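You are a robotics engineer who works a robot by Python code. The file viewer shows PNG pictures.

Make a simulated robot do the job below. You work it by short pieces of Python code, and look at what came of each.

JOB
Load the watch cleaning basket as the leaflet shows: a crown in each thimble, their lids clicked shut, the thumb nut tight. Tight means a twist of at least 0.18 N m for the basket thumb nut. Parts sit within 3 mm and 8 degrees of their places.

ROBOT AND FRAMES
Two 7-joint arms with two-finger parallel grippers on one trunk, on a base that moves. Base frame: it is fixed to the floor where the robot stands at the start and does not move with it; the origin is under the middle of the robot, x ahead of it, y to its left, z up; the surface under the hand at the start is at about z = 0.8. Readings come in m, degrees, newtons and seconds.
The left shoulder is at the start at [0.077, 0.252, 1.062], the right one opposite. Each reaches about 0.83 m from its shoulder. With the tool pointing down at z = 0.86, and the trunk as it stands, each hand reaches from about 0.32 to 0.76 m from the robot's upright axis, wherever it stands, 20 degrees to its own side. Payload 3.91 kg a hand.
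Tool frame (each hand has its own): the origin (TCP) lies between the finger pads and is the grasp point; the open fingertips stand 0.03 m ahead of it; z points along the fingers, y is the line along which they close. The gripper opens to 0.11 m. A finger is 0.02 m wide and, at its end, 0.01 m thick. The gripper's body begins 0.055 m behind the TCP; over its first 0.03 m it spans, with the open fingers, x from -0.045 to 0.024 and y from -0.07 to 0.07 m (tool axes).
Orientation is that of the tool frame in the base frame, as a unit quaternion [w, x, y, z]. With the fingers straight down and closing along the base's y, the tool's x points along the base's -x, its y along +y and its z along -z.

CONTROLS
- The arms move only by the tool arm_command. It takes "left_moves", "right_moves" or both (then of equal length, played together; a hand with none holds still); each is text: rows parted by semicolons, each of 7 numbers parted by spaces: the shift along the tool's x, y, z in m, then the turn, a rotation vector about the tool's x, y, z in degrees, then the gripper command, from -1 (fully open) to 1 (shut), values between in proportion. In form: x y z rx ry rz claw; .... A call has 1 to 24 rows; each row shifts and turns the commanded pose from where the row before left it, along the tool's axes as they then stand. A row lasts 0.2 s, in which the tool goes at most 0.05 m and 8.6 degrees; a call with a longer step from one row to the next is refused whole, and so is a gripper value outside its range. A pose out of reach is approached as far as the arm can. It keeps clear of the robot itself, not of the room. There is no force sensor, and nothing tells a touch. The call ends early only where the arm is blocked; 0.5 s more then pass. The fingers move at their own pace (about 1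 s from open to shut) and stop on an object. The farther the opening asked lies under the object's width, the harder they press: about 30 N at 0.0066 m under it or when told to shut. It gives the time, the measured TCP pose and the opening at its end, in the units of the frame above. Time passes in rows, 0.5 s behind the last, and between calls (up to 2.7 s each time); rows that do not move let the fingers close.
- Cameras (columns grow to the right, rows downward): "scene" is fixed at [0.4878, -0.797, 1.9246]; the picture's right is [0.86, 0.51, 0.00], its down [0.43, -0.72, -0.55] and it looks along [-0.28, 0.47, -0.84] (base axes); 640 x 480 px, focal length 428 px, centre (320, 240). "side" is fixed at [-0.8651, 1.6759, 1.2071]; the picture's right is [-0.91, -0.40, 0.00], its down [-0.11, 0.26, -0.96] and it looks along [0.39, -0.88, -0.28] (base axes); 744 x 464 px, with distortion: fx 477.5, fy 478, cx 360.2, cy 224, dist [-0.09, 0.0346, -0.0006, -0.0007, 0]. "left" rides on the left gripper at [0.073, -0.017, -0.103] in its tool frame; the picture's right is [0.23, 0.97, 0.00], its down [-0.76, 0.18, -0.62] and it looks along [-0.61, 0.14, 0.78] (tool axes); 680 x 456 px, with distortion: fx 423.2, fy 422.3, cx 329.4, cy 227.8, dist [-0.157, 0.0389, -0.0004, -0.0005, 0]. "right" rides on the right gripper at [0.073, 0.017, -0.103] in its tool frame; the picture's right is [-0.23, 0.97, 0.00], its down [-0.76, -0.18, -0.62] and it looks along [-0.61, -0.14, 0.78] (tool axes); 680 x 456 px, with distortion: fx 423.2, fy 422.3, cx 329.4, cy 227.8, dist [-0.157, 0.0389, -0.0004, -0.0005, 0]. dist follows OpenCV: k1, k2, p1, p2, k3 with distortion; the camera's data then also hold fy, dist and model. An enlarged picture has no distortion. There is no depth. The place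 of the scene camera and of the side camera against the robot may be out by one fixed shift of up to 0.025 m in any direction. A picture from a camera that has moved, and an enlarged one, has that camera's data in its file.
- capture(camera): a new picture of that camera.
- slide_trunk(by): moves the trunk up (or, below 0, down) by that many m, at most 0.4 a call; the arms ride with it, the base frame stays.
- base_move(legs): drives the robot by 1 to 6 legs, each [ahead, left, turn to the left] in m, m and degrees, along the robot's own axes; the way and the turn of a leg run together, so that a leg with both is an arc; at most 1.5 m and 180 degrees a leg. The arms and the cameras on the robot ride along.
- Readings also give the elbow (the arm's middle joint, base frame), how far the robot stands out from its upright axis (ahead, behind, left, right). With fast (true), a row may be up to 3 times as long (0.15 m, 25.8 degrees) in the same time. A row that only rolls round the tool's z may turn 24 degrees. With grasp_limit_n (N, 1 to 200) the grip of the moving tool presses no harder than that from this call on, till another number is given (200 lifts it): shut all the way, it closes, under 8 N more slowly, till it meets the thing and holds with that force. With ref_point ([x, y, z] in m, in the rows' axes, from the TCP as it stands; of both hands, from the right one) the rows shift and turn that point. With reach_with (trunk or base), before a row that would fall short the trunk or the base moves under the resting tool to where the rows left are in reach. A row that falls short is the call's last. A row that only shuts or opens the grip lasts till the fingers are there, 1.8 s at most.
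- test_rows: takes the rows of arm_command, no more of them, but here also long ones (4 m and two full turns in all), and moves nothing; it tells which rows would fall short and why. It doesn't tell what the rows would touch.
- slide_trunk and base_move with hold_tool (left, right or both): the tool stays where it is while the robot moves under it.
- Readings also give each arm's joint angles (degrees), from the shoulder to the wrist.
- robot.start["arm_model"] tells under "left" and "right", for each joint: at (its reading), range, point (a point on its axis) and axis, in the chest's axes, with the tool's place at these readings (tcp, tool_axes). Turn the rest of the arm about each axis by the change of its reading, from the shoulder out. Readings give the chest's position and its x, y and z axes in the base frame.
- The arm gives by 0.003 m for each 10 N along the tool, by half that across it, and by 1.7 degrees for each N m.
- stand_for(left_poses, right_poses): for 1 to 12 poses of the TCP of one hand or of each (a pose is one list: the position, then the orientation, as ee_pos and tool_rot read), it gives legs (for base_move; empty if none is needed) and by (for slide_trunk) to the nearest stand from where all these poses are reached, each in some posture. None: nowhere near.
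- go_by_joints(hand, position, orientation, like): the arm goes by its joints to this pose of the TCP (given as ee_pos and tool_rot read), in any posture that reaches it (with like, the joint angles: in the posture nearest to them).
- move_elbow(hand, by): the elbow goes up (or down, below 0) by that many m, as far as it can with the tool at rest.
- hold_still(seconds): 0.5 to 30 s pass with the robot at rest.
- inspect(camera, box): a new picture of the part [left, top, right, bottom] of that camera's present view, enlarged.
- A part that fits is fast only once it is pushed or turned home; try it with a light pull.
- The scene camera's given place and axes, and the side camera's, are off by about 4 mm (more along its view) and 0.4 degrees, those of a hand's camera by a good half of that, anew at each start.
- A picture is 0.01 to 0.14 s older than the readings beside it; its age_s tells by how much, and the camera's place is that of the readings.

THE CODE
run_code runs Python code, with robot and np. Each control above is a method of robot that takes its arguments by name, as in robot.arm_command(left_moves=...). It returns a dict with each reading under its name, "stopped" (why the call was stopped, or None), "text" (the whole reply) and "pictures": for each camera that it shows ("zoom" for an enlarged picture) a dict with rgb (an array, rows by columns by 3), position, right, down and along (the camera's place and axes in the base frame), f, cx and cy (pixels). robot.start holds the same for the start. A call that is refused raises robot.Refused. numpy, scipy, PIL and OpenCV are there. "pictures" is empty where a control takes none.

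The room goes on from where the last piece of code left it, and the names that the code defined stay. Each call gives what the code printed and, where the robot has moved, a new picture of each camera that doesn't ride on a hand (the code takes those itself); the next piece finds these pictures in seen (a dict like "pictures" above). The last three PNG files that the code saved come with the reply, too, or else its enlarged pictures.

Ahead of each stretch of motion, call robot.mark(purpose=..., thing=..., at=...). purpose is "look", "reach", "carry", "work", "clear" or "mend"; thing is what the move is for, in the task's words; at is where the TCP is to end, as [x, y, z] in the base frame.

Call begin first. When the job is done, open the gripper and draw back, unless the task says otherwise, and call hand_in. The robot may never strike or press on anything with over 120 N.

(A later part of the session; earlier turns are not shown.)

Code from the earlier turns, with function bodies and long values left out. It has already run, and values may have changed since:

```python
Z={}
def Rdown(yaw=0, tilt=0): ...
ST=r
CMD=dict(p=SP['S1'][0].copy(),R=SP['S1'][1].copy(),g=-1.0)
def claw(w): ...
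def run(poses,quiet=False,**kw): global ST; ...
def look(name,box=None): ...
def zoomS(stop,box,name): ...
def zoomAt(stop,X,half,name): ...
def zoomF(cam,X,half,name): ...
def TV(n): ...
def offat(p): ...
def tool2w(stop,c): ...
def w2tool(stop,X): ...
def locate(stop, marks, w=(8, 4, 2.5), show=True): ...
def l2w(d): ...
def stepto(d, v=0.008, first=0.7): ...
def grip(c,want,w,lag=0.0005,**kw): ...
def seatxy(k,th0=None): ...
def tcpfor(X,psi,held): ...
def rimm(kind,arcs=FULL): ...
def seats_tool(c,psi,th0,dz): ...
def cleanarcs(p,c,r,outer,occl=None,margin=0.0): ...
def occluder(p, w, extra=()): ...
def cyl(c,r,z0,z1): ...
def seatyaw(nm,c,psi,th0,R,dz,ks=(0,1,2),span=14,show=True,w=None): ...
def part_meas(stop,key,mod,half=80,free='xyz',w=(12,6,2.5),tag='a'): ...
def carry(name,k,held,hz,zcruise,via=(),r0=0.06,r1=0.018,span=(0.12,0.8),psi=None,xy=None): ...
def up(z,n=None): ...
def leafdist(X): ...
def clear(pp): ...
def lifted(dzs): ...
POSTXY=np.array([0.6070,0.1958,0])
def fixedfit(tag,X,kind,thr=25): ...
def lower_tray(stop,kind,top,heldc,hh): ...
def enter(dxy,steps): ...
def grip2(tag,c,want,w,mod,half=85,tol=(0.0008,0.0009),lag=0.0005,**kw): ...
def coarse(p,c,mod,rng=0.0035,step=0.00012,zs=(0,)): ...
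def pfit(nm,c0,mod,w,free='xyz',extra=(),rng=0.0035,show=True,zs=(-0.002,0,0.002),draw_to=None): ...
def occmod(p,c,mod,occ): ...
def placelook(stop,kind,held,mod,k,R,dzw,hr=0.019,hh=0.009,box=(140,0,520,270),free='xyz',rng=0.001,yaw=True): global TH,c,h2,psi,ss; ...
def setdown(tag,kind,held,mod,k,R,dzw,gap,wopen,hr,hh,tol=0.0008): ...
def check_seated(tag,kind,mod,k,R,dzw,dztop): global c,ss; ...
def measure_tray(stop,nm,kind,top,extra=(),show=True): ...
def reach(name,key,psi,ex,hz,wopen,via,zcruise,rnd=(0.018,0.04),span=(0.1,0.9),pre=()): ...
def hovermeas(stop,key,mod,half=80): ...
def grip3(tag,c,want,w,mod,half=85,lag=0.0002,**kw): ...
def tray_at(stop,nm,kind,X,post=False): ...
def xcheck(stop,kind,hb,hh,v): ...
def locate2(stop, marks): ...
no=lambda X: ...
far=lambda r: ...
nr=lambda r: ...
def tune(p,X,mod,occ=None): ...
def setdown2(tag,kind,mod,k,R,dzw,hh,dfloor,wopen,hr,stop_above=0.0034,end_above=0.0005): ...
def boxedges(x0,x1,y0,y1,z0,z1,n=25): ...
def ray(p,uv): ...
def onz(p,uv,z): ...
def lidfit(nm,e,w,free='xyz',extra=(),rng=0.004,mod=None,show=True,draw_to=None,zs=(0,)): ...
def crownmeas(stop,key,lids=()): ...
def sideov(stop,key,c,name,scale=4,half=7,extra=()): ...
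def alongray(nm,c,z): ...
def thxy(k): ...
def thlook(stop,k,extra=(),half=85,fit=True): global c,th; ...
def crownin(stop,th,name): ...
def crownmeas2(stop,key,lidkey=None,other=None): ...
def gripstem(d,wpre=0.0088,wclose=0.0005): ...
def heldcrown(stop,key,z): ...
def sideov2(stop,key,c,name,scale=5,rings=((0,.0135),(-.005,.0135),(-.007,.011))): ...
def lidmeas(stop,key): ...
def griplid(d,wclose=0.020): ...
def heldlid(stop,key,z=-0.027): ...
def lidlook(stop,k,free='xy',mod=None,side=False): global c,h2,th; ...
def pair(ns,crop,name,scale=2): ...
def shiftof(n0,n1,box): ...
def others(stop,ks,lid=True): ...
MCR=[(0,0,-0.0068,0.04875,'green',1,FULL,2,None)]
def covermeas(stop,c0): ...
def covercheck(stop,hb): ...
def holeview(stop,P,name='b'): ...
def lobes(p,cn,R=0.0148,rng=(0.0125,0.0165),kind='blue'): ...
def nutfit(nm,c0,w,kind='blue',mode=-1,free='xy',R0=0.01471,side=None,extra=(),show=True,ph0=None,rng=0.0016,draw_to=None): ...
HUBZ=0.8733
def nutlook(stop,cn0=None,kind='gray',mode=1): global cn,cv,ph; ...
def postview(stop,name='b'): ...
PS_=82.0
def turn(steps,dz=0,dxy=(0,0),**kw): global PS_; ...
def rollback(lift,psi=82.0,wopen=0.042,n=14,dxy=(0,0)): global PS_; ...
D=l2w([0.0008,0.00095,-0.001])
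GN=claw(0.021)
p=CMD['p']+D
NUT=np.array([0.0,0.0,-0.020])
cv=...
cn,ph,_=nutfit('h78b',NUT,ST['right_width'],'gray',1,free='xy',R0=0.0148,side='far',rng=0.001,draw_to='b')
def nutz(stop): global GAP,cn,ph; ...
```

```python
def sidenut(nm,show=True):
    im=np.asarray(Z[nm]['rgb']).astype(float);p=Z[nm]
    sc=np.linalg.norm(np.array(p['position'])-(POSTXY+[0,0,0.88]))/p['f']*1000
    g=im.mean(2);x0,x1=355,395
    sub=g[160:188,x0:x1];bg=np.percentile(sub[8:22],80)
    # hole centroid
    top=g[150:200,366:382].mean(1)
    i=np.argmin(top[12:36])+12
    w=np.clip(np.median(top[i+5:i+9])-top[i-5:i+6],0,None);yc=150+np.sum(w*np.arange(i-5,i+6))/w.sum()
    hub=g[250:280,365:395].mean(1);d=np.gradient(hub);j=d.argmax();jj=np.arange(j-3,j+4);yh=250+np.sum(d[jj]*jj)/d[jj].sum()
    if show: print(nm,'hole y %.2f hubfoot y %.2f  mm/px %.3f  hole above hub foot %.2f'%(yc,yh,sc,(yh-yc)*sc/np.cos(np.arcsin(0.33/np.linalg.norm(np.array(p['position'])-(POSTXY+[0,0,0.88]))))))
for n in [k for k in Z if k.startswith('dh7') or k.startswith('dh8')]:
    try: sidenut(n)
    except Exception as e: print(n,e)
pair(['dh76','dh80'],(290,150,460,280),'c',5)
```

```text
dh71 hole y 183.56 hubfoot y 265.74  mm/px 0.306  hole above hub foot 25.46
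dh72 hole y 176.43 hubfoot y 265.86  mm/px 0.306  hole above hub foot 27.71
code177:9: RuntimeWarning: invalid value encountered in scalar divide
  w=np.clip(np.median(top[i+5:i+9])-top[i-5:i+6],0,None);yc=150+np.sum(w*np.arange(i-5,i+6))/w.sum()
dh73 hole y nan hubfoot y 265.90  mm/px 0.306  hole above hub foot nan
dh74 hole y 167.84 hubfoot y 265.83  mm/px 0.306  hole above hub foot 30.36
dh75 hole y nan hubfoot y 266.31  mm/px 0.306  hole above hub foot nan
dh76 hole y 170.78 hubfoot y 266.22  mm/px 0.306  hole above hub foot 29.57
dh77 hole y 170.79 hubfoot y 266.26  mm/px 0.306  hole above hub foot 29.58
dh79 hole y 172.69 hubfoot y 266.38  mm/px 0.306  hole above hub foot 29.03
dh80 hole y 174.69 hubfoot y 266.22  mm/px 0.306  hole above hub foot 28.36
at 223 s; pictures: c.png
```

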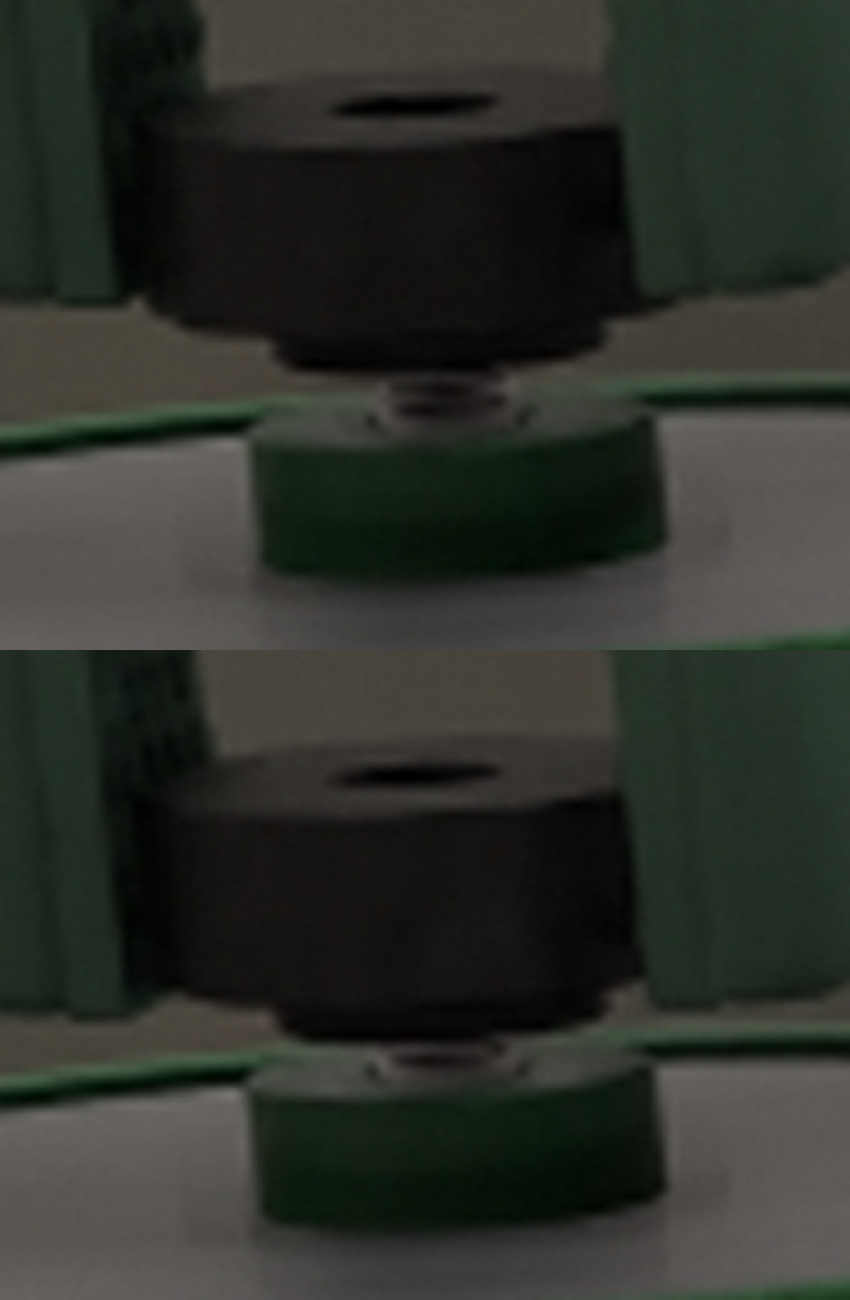

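```python
rollback(2.8)
nutlook('H81')
```

```text
t 226.9 rows 16 cmd [608.4 193.8 909.8] yaw 82.0 err [-1.5  2.9 -0.1] [ 0.25  0.06 -0.03] w 0.0419 q [120.9, 29.3, -82.1, 102.3, -89.6, 97.1, -160.5] elb [0.6405, -0.1087, 1.0611] stop None
H81 picpose-cmd [-1.3  2.1 -1.2] [0.24 0.08 0.11]
   nut [  0.16  -0.26 -19.08  14.8 ] lobe phase 4.67 n 207 med 0.074 mm
   rig [ -0.71  -0.25 -35.05] tilt/yaw [0. 0. 0.] n 92 med 0.29
   hub-nut [ -0.87   0.01 -15.97]  gap 2.77  off [-1.5   2.69 -1.43]
at 227 s; pictures: scene, side, b.png, a.png, dh81.png
```

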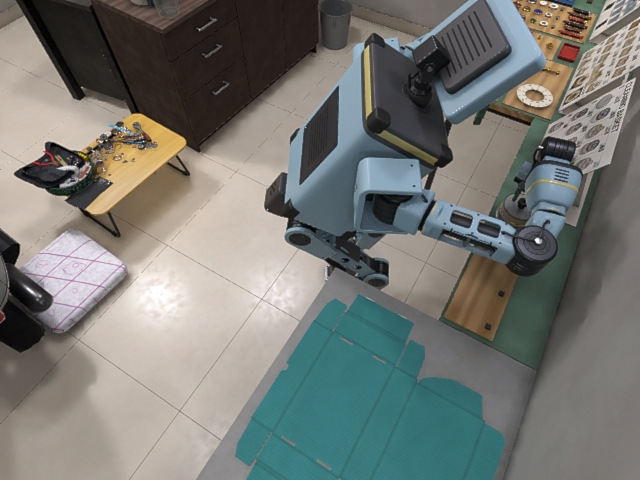

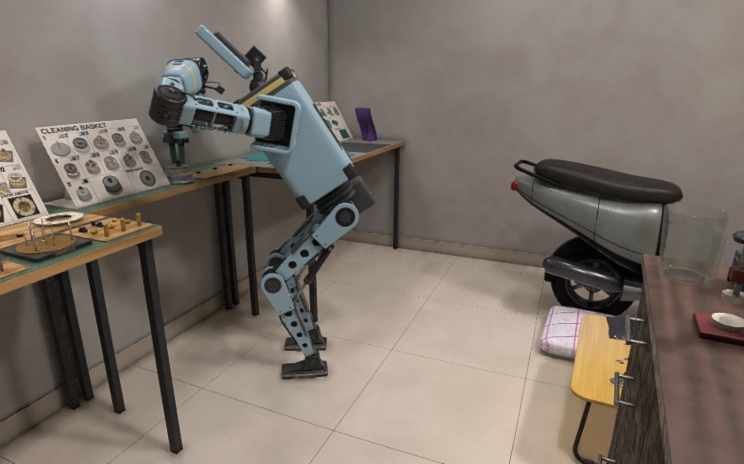

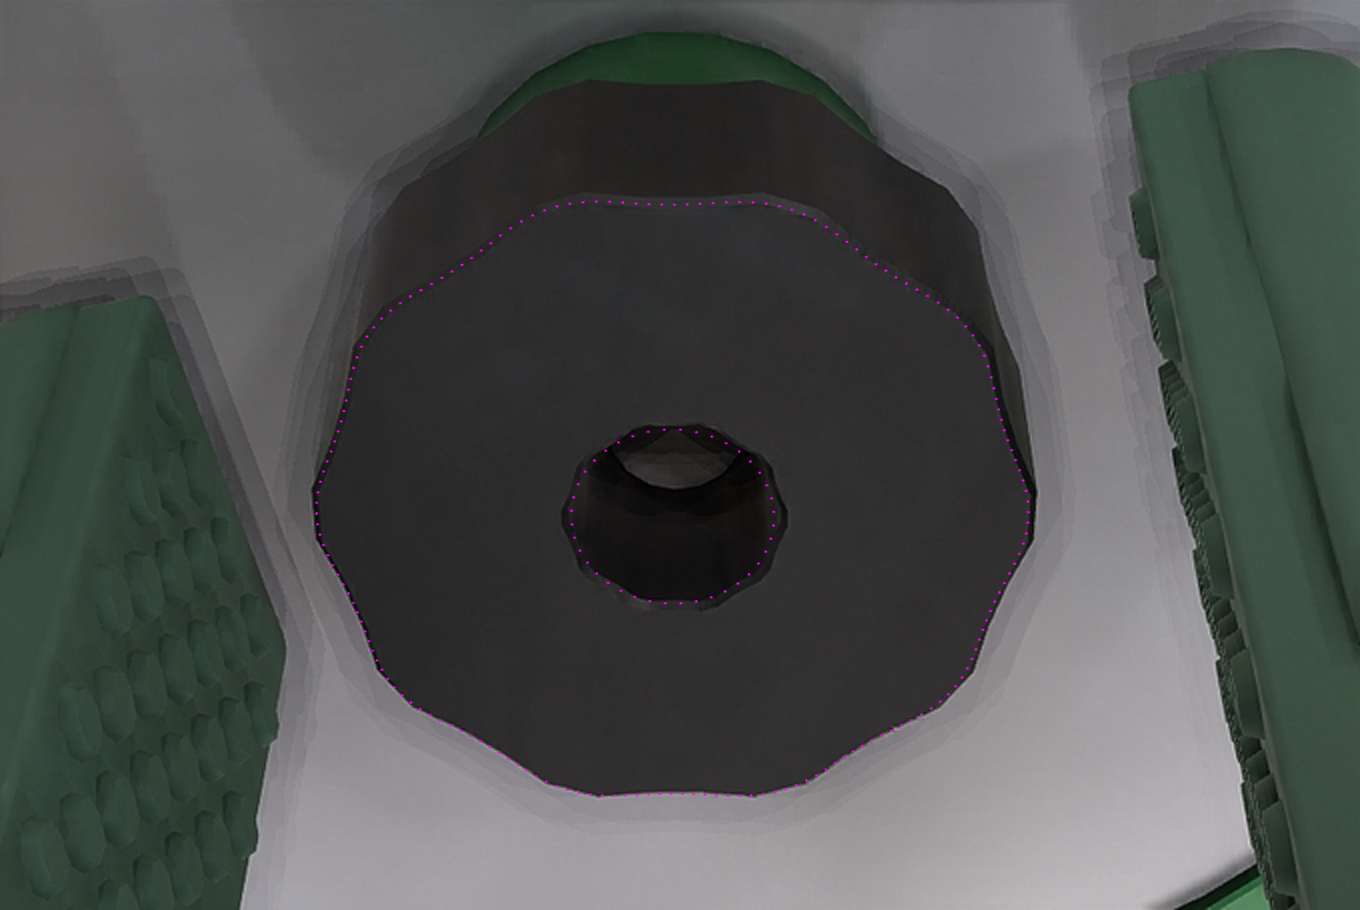

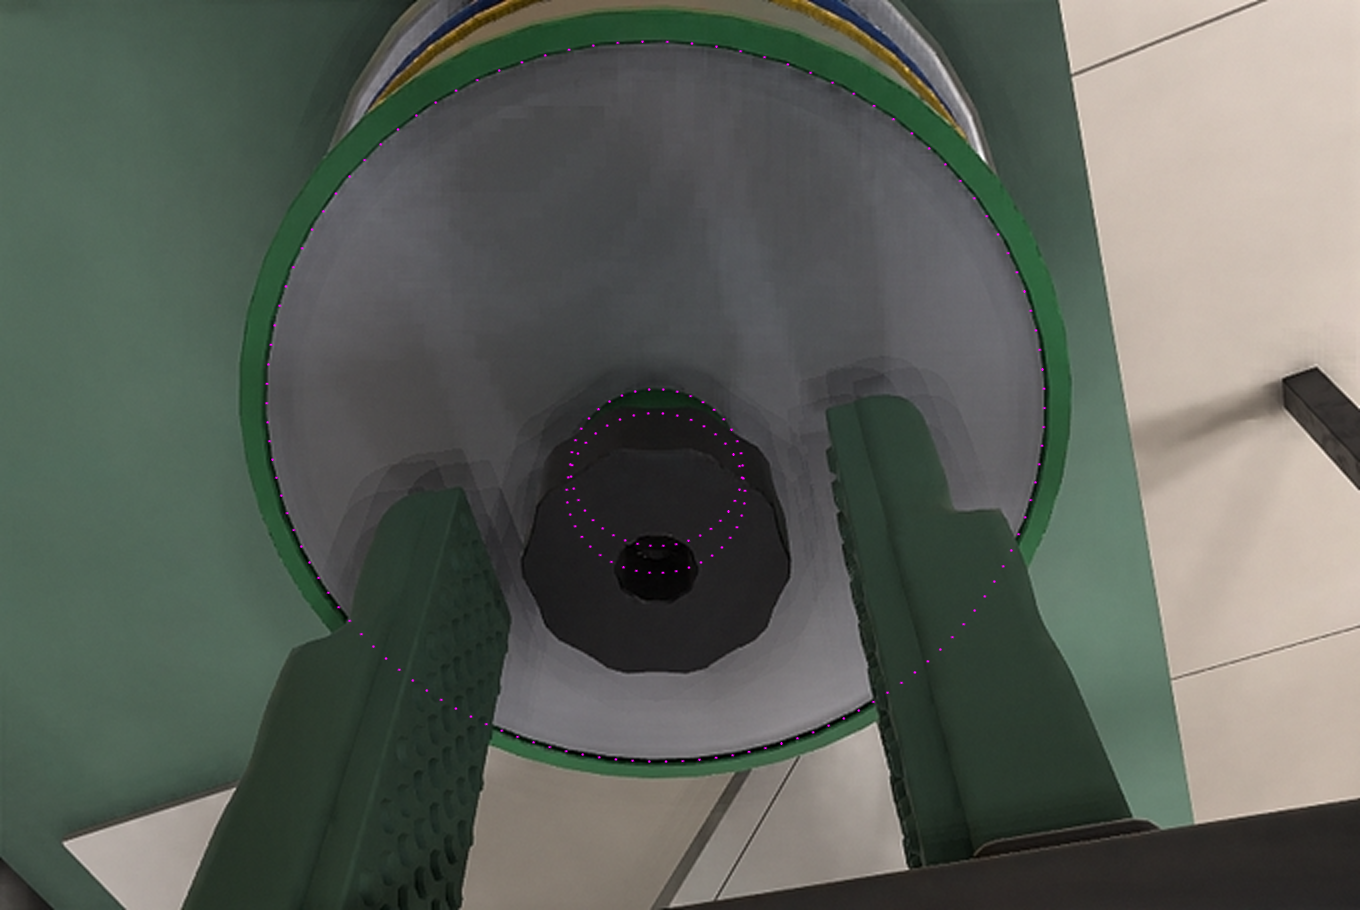

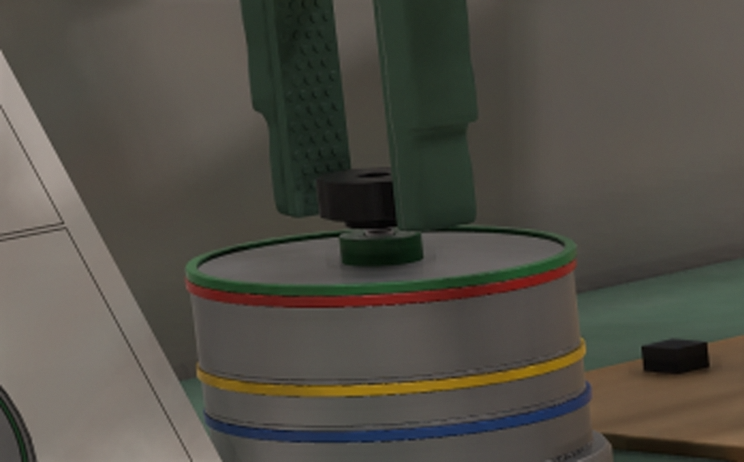

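```python
def gripturn(steps,dz):
    global PS_
    p=CMD['p'].copy();pp=[(p,CMD['R'],GN),(p,CMD['R'],GN)]
    p=p-[0,0,dz/1000];pp.append((p,CMD['R'],GN))
    for s_ in steps: PS_-=s_;pp.append((p,Rdown(PS_),GN))
    run(pp)
NUT[:]=[0,0,-0.0188]
gripturn([23.15]*7,3.6)
nutlook('H82');nutz('H82');sidenut('dh82')
zoomF('side',POSTXY+[0,0,0.835],17,'db6');pair(['db5','db6'],(100,30,660,410),'c',1.5)
```

```text
t 229.6 rows 10 cmd [608.4 193.8 906.2] yaw -80.0 err [-2.   1.7  2. ] [-0.24 -0.1   0.12] w 0.0266 q [122.7, 29.4, -83.9, 102.3, -88.4, 96.2, 1.6] elb [0.6393, -0.1089, 1.0658] stop None
H82 picpose-cmd [-1.9  1.6  1.1] [-0.16 -0.08  0.1 ]
   nut [  0.13  -0.12 -18.8   14.8 ] lobe phase 13.26 n 108 med 0.035 mm
   rig [ -0.6    0.03 -34.1 ] tilt/yaw [0. 0. 0.] n 101 med 0.28
   hub-nut [ -0.73   0.15 -15.3 ]  gap 2.10  off [-1.28  1.35  1.22]
   coaxial: nut [  0.02  -0.1  -18.65] phase 13.26 GAP 2.25
dh82 hole y 176.65 hubfoot y 266.42  mm/px 0.306  hole above hub foot 27.81
at 230 s; pictures: scene, side, dh82.png, db6.png, c.png
```

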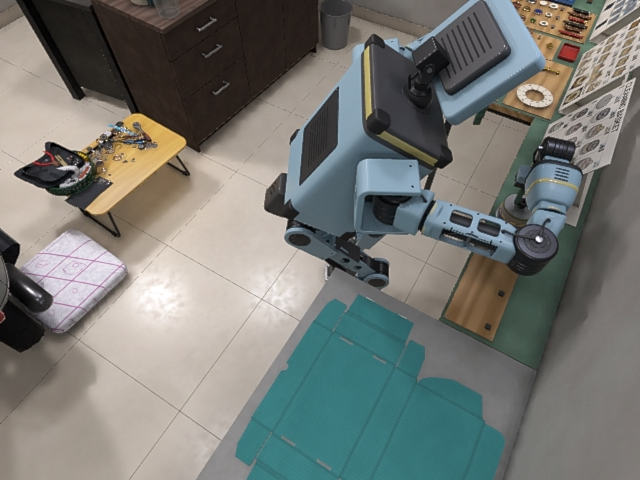

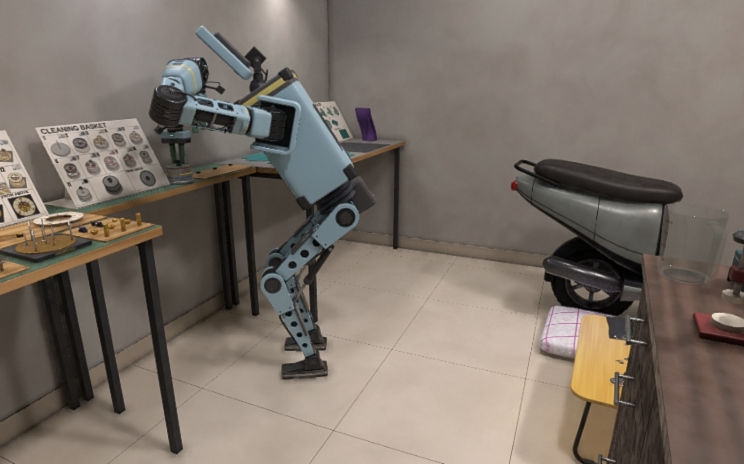

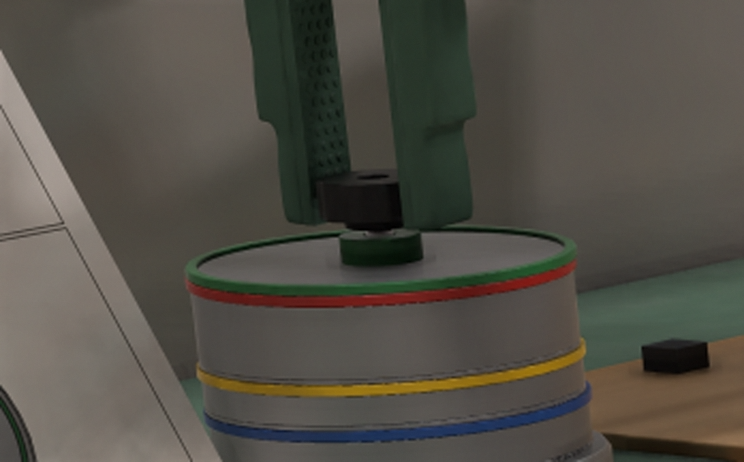

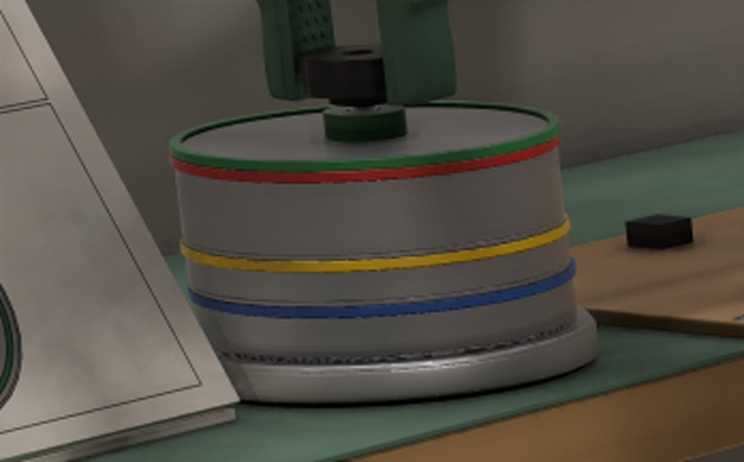

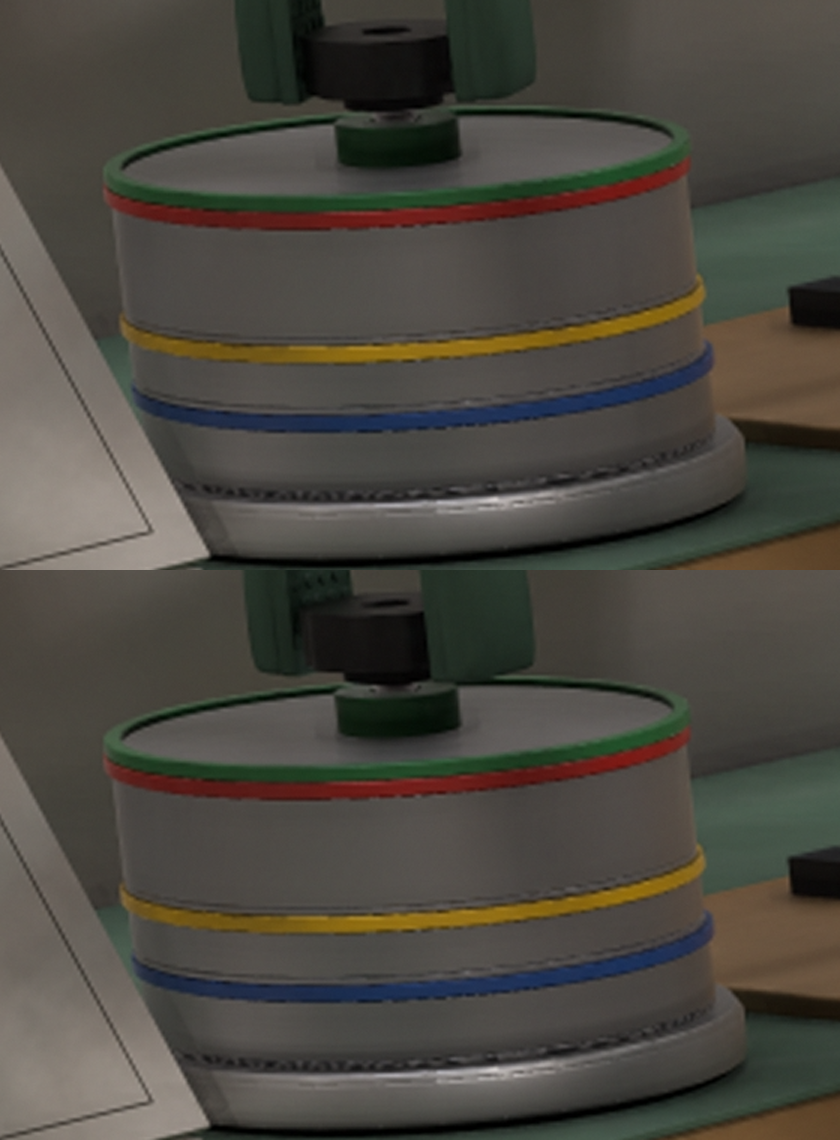

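```python
turn([23.15]*7,dz=1.2)
nutlook('H83');nutz('H83');sidenut('dh83')
zoomF('side',POSTXY+[0,0,0.835],17,'db7');pair(['db6','db7'],(100,30,660,410),'c',1.5)
```

```text
t 231.6 rows 8 cmd [608.4 193.8 905. ] yaw 117.9 err [-0.1  3.   0.9] [ 0.22  0.14 -0.16] w 0.0266 q [123.3, 29.4, -84.7, 102.2, -87.9, 95.3, 163.8] elb [0.6389, -0.1069, 1.0674] stop None
H83 picpose-cmd [-2.5  1.8  1.4] [ 0.11  0.23 -0.16]
   nut [  0.01  -0.03 -18.65  14.8 ] lobe phase 13.33 n 108 med 0.035 mm
   rig [ -0.89  -0.07 -33.44] tilt/yaw [0. 0. 0.] n 101 med 0.26
   hub-nut [ -0.9   -0.04 -14.78]  gap 1.58  off [-1.83  2.7   1.76]
   coaxial: nut [ -0.27   0.03 -18.27] phase 13.33 GAP 1.97
dh83 hole y 178.52 hubfoot y 266.30  mm/px 0.306  hole above hub foot 27.20
at 232 s; pictures: scene, side, dh83.png, db7.png, c.png
```

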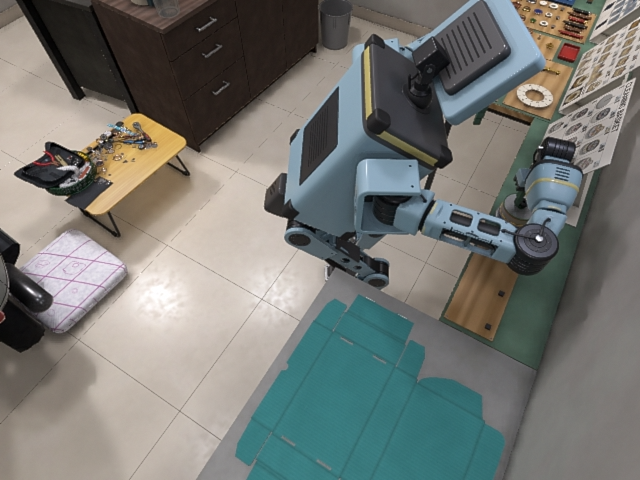

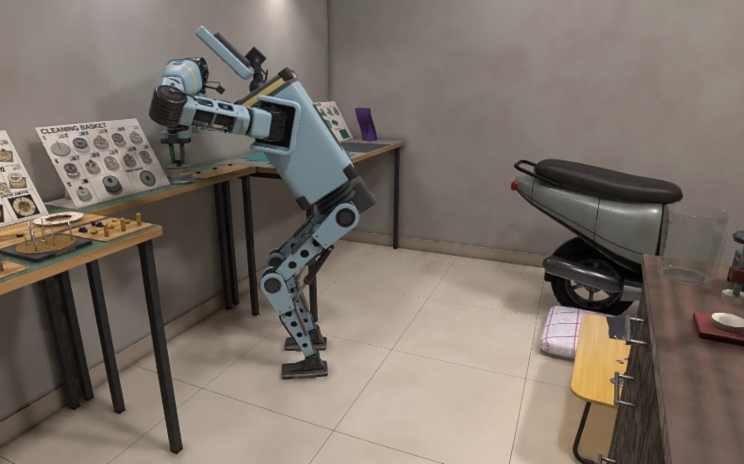

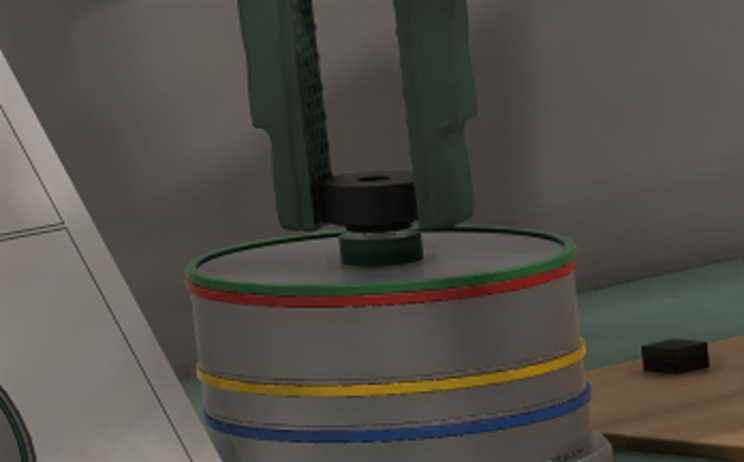

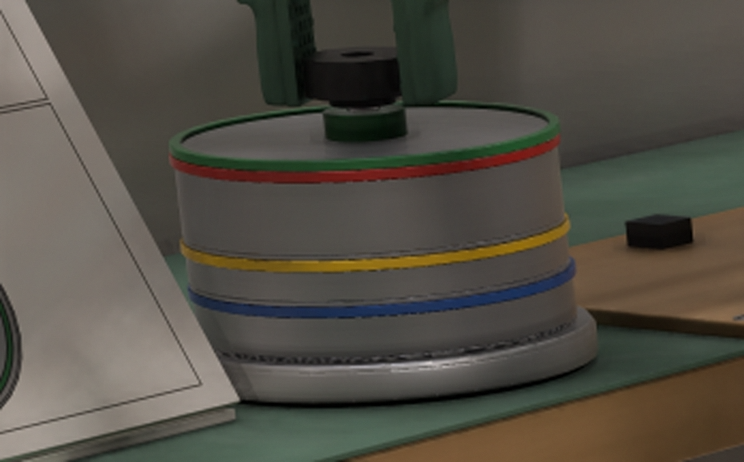

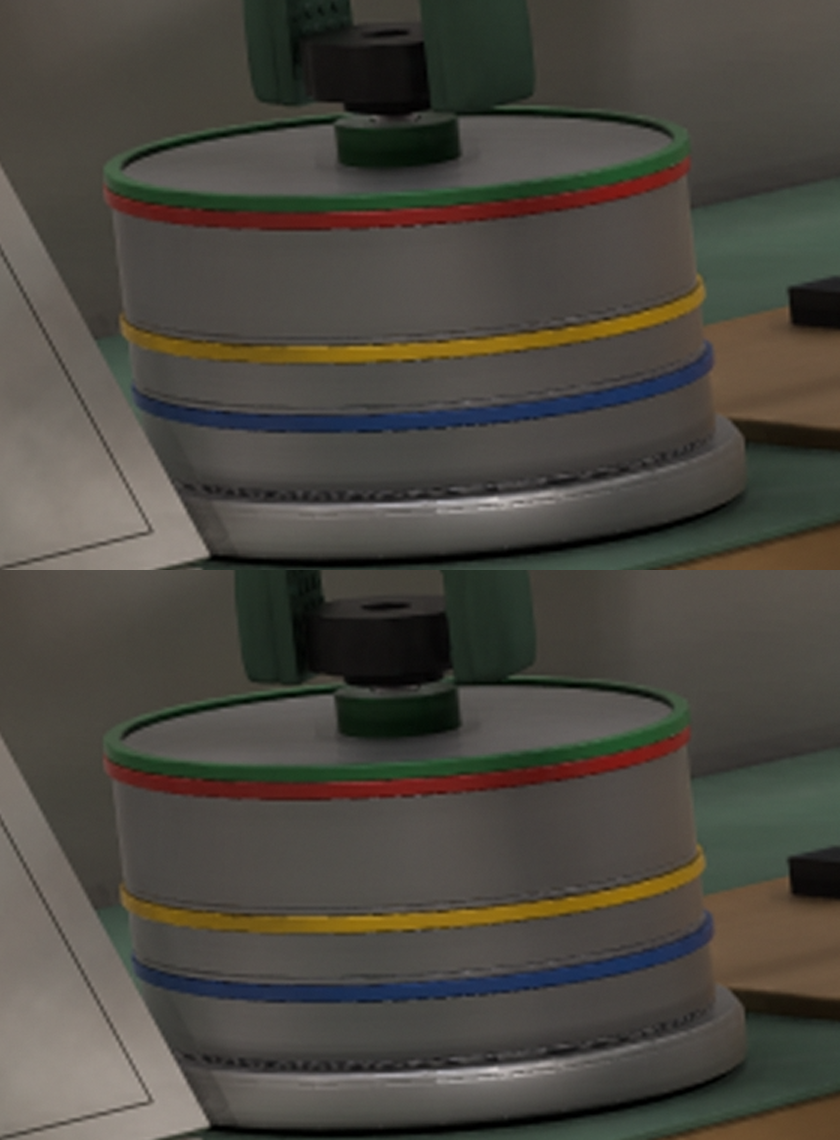

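```python
rollback(3.5)
nutlook('H84');nutz('H84');sidenut('dh84')
pair(['dh80','dh83'],(290,150,460,280),'c',5)
```

```text
t 235.4 rows 16 cmd [608.4 193.8 908.5] yaw 82.0 err [-1.6  2.8  0.1] [-0.15  0.17 -0.03] w 0.0418 q [121.2, 29.2, -82.5, 102.1, -89.2, 97.0, -160.5] elb [0.6406, -0.1099, 1.0619] stop None
H84 picpose-cmd [-1.2  2.1 -1.2] [0.   0.12 0.12]
   nut [ -1.05  -0.27 -18.27  14.8 ] lobe phase 12.74 n 207 med 0.027 mm
   rig [ -0.8   -0.58 -34.37] tilt/yaw [0. 0. 0.] n 92 med 0.25
   hub-nut [  0.25  -0.31 -16.1 ]  gap 2.90  off [-1.82  2.82 -0.81]
   coaxial: nut [ -0.16  -0.55 -19.49] phase 12.65 GAP 1.68
dh84 hole y 178.68 hubfoot y 265.89  mm/px 0.306  hole above hub foot 27.02
at 235 s; pictures: scene, side, a.png, dh84.png, c.png
```

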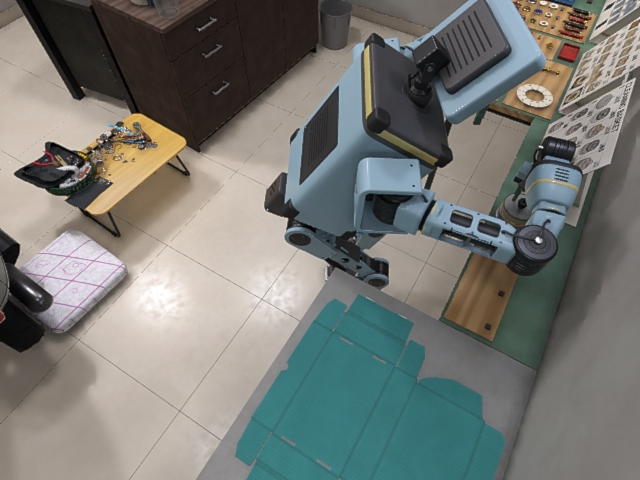

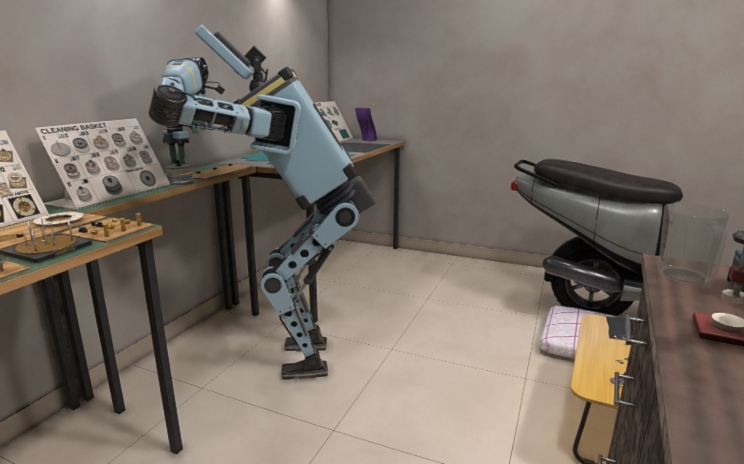

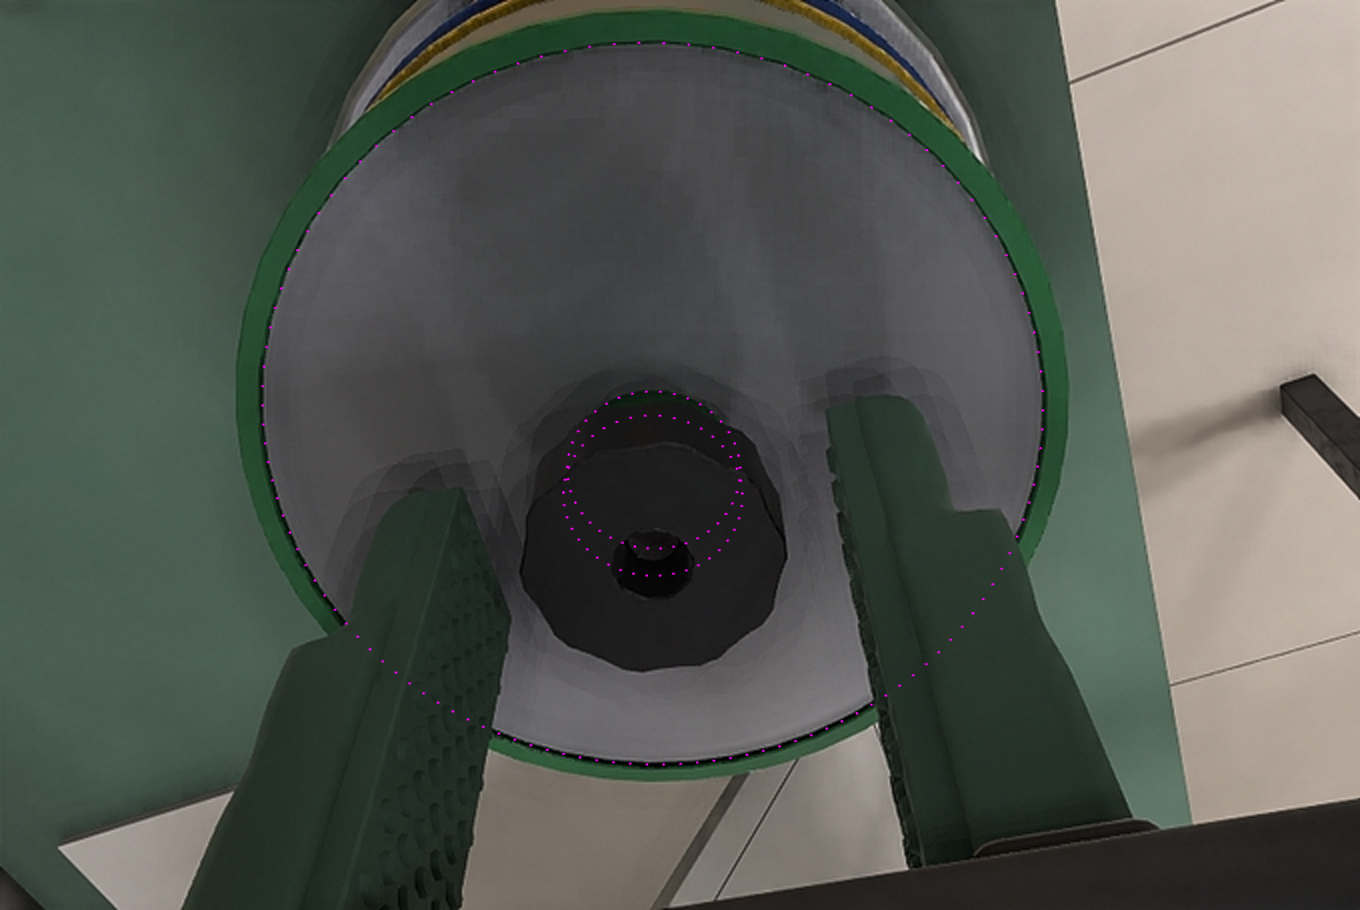

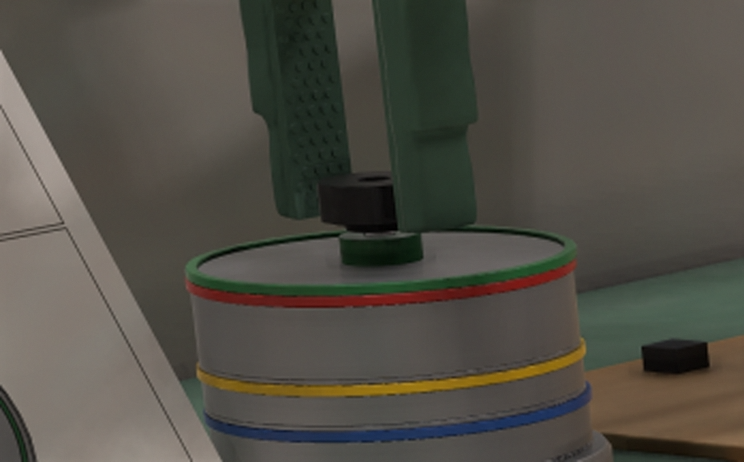

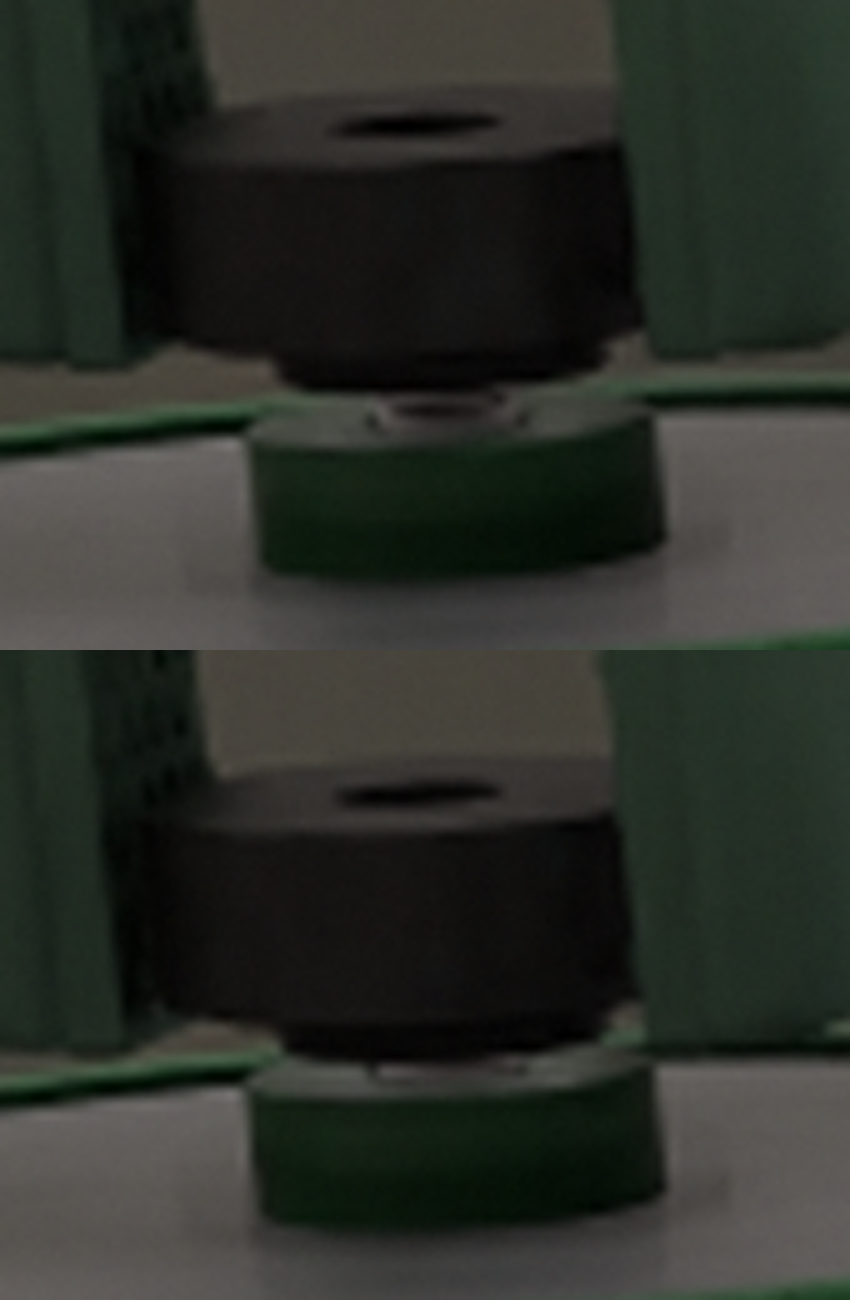

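```python
NUT[:]=[0,0,-0.0192]
gripturn([23.15]*6,4.2)
nutlook('H85');nutz('H85');sidenut('dh85')
zoomF('side',POSTXY+[0,0,0.835],17,'db8');pair(['db7','db8'],(100,30,660,410),'c',1.5)
```

```text
t 237.9 rows 9 cmd [608.4 193.8 904.3] yaw -56.9 err [-0.9  1.3  2.9] [-0.1   0.05  0.18] w 0.0266 q [121.8, 29.4, -82.8, 102.2, -88.9, 96.9, -21.7] elb [0.6389, -0.1108, 1.0614] stop None
H85 picpose-cmd [-2.3  1.5  2.6] [0.   0.07 0.15]
   nut [  0.52  -0.06 -19.2   14.8 ] lobe phase -13.40 n 109 med 0.036 mm
   rig [ -0.21   0.12 -33.41] tilt/yaw [0. 0. 0.] n 101 med 0.25
   hub-nut [ -0.73   0.18 -14.21]  gap 1.01  off [-1.34  1.71  2.43]
   coaxial: nut [  0.41  -0.03 -19.04] phase -13.43 GAP 1.16
dh85 hole y 179.90 hubfoot y 266.16  mm/px 0.306  hole above hub foot 26.73
at 238 s; pictures: scene, side, dh85.png, db8.png, c.png
```

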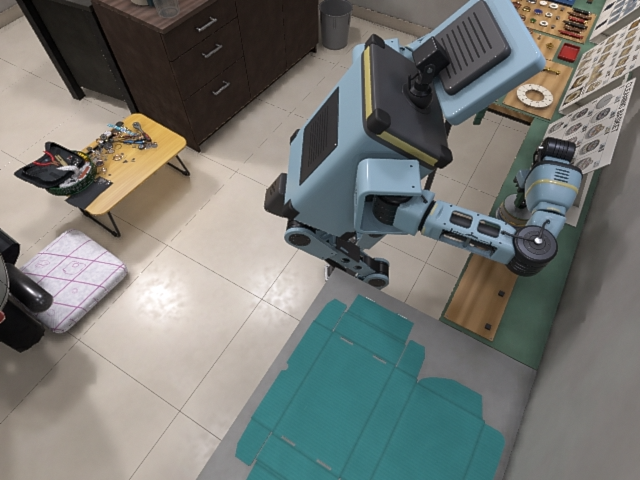

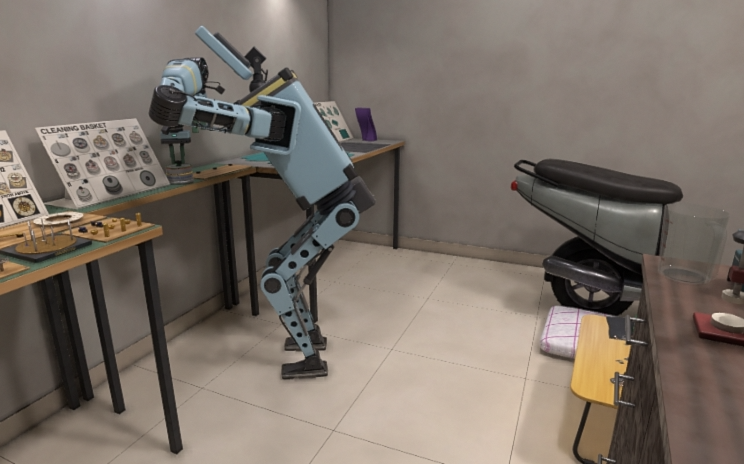

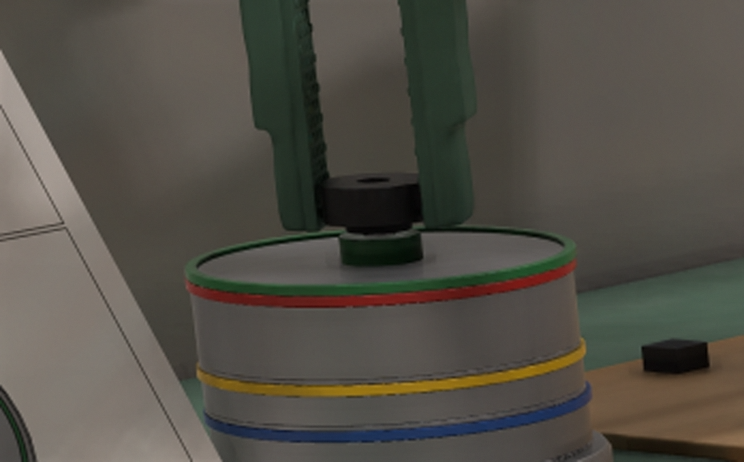

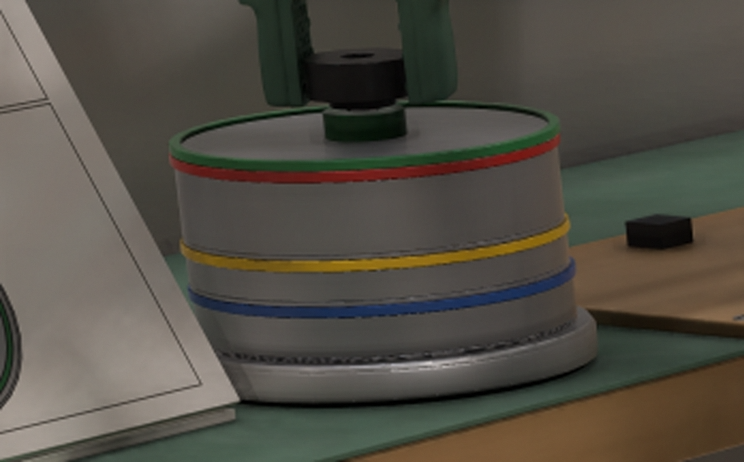

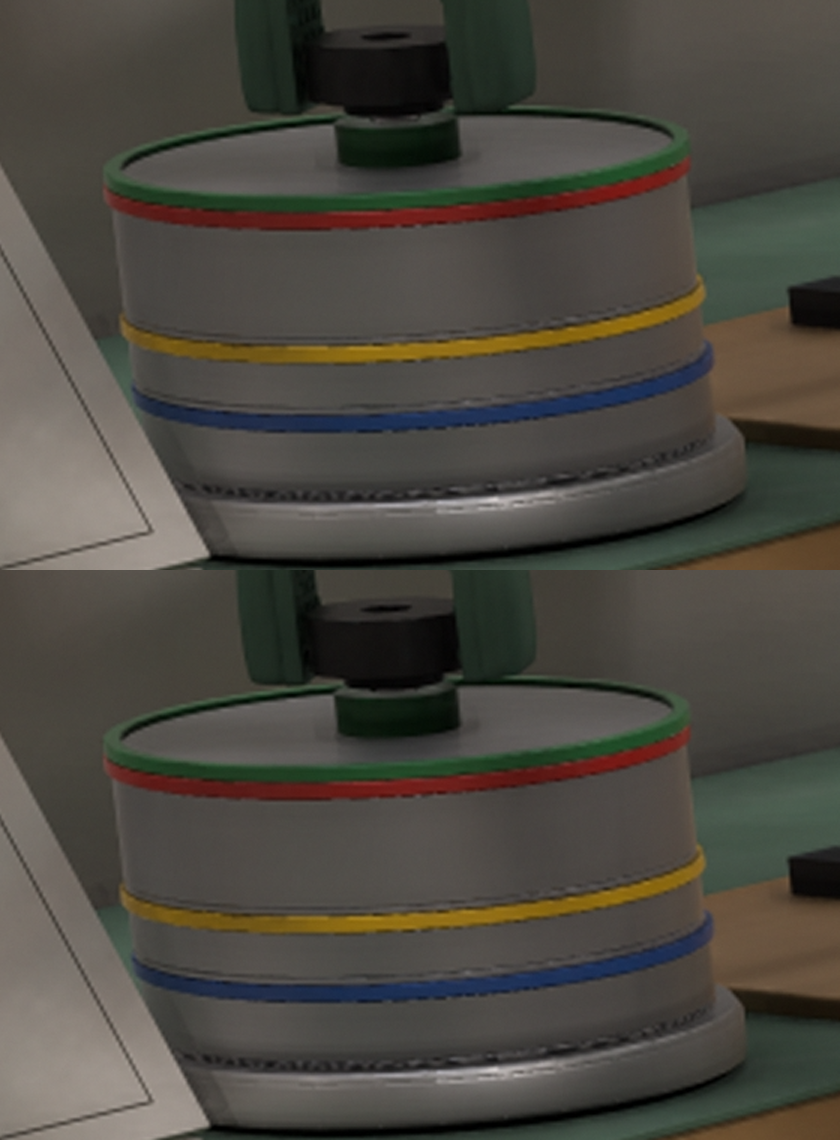

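```python
turn([23.15]*4,dz=1.0)
nutlook('H86');nutz('H86');sidenut('dh86')
zoomF('side',POSTXY+[0,0,0.835],17,'db9');pair(['db8','db9'],(100,30,660,410),'c',1.5)
```

```text
t 239.3 rows 5 cmd [608.4 193.8 903.3] yaw -149.5 err [-1.4  1.7  3.5] [ 0.25 -0.05 -0.01] w 0.0266 q [121.8, 29.4, -83.6, 102.3, -89.1, 96.0, 71.1] elb [0.6403, -0.1101, 1.0644] stop None
H86 picpose-cmd [-2.3  1.9  3.3] [ 0.01 -0.09 -0.06]
   nut [  0.44  -0.04 -19.04  14.8 ] lobe phase -13.40 n 108 med 0.030 mm
   rig [ -0.35   0.16 -33.01] tilt/yaw [0. 0. 0.] n 101 med 0.25
   hub-nut [ -0.79   0.2  -13.97]  gap 0.77  off [-1.74  1.91  3.03]
   coaxial: nut [  0.26  -0.   -18.8 ] phase -13.37 GAP 1.00
dh86 hole y 189.53 hubfoot y 266.05  mm/px 0.306  hole above hub foot 23.71
at 239 s; pictures: scene, side, dh86.png, db9.png, c.png
```

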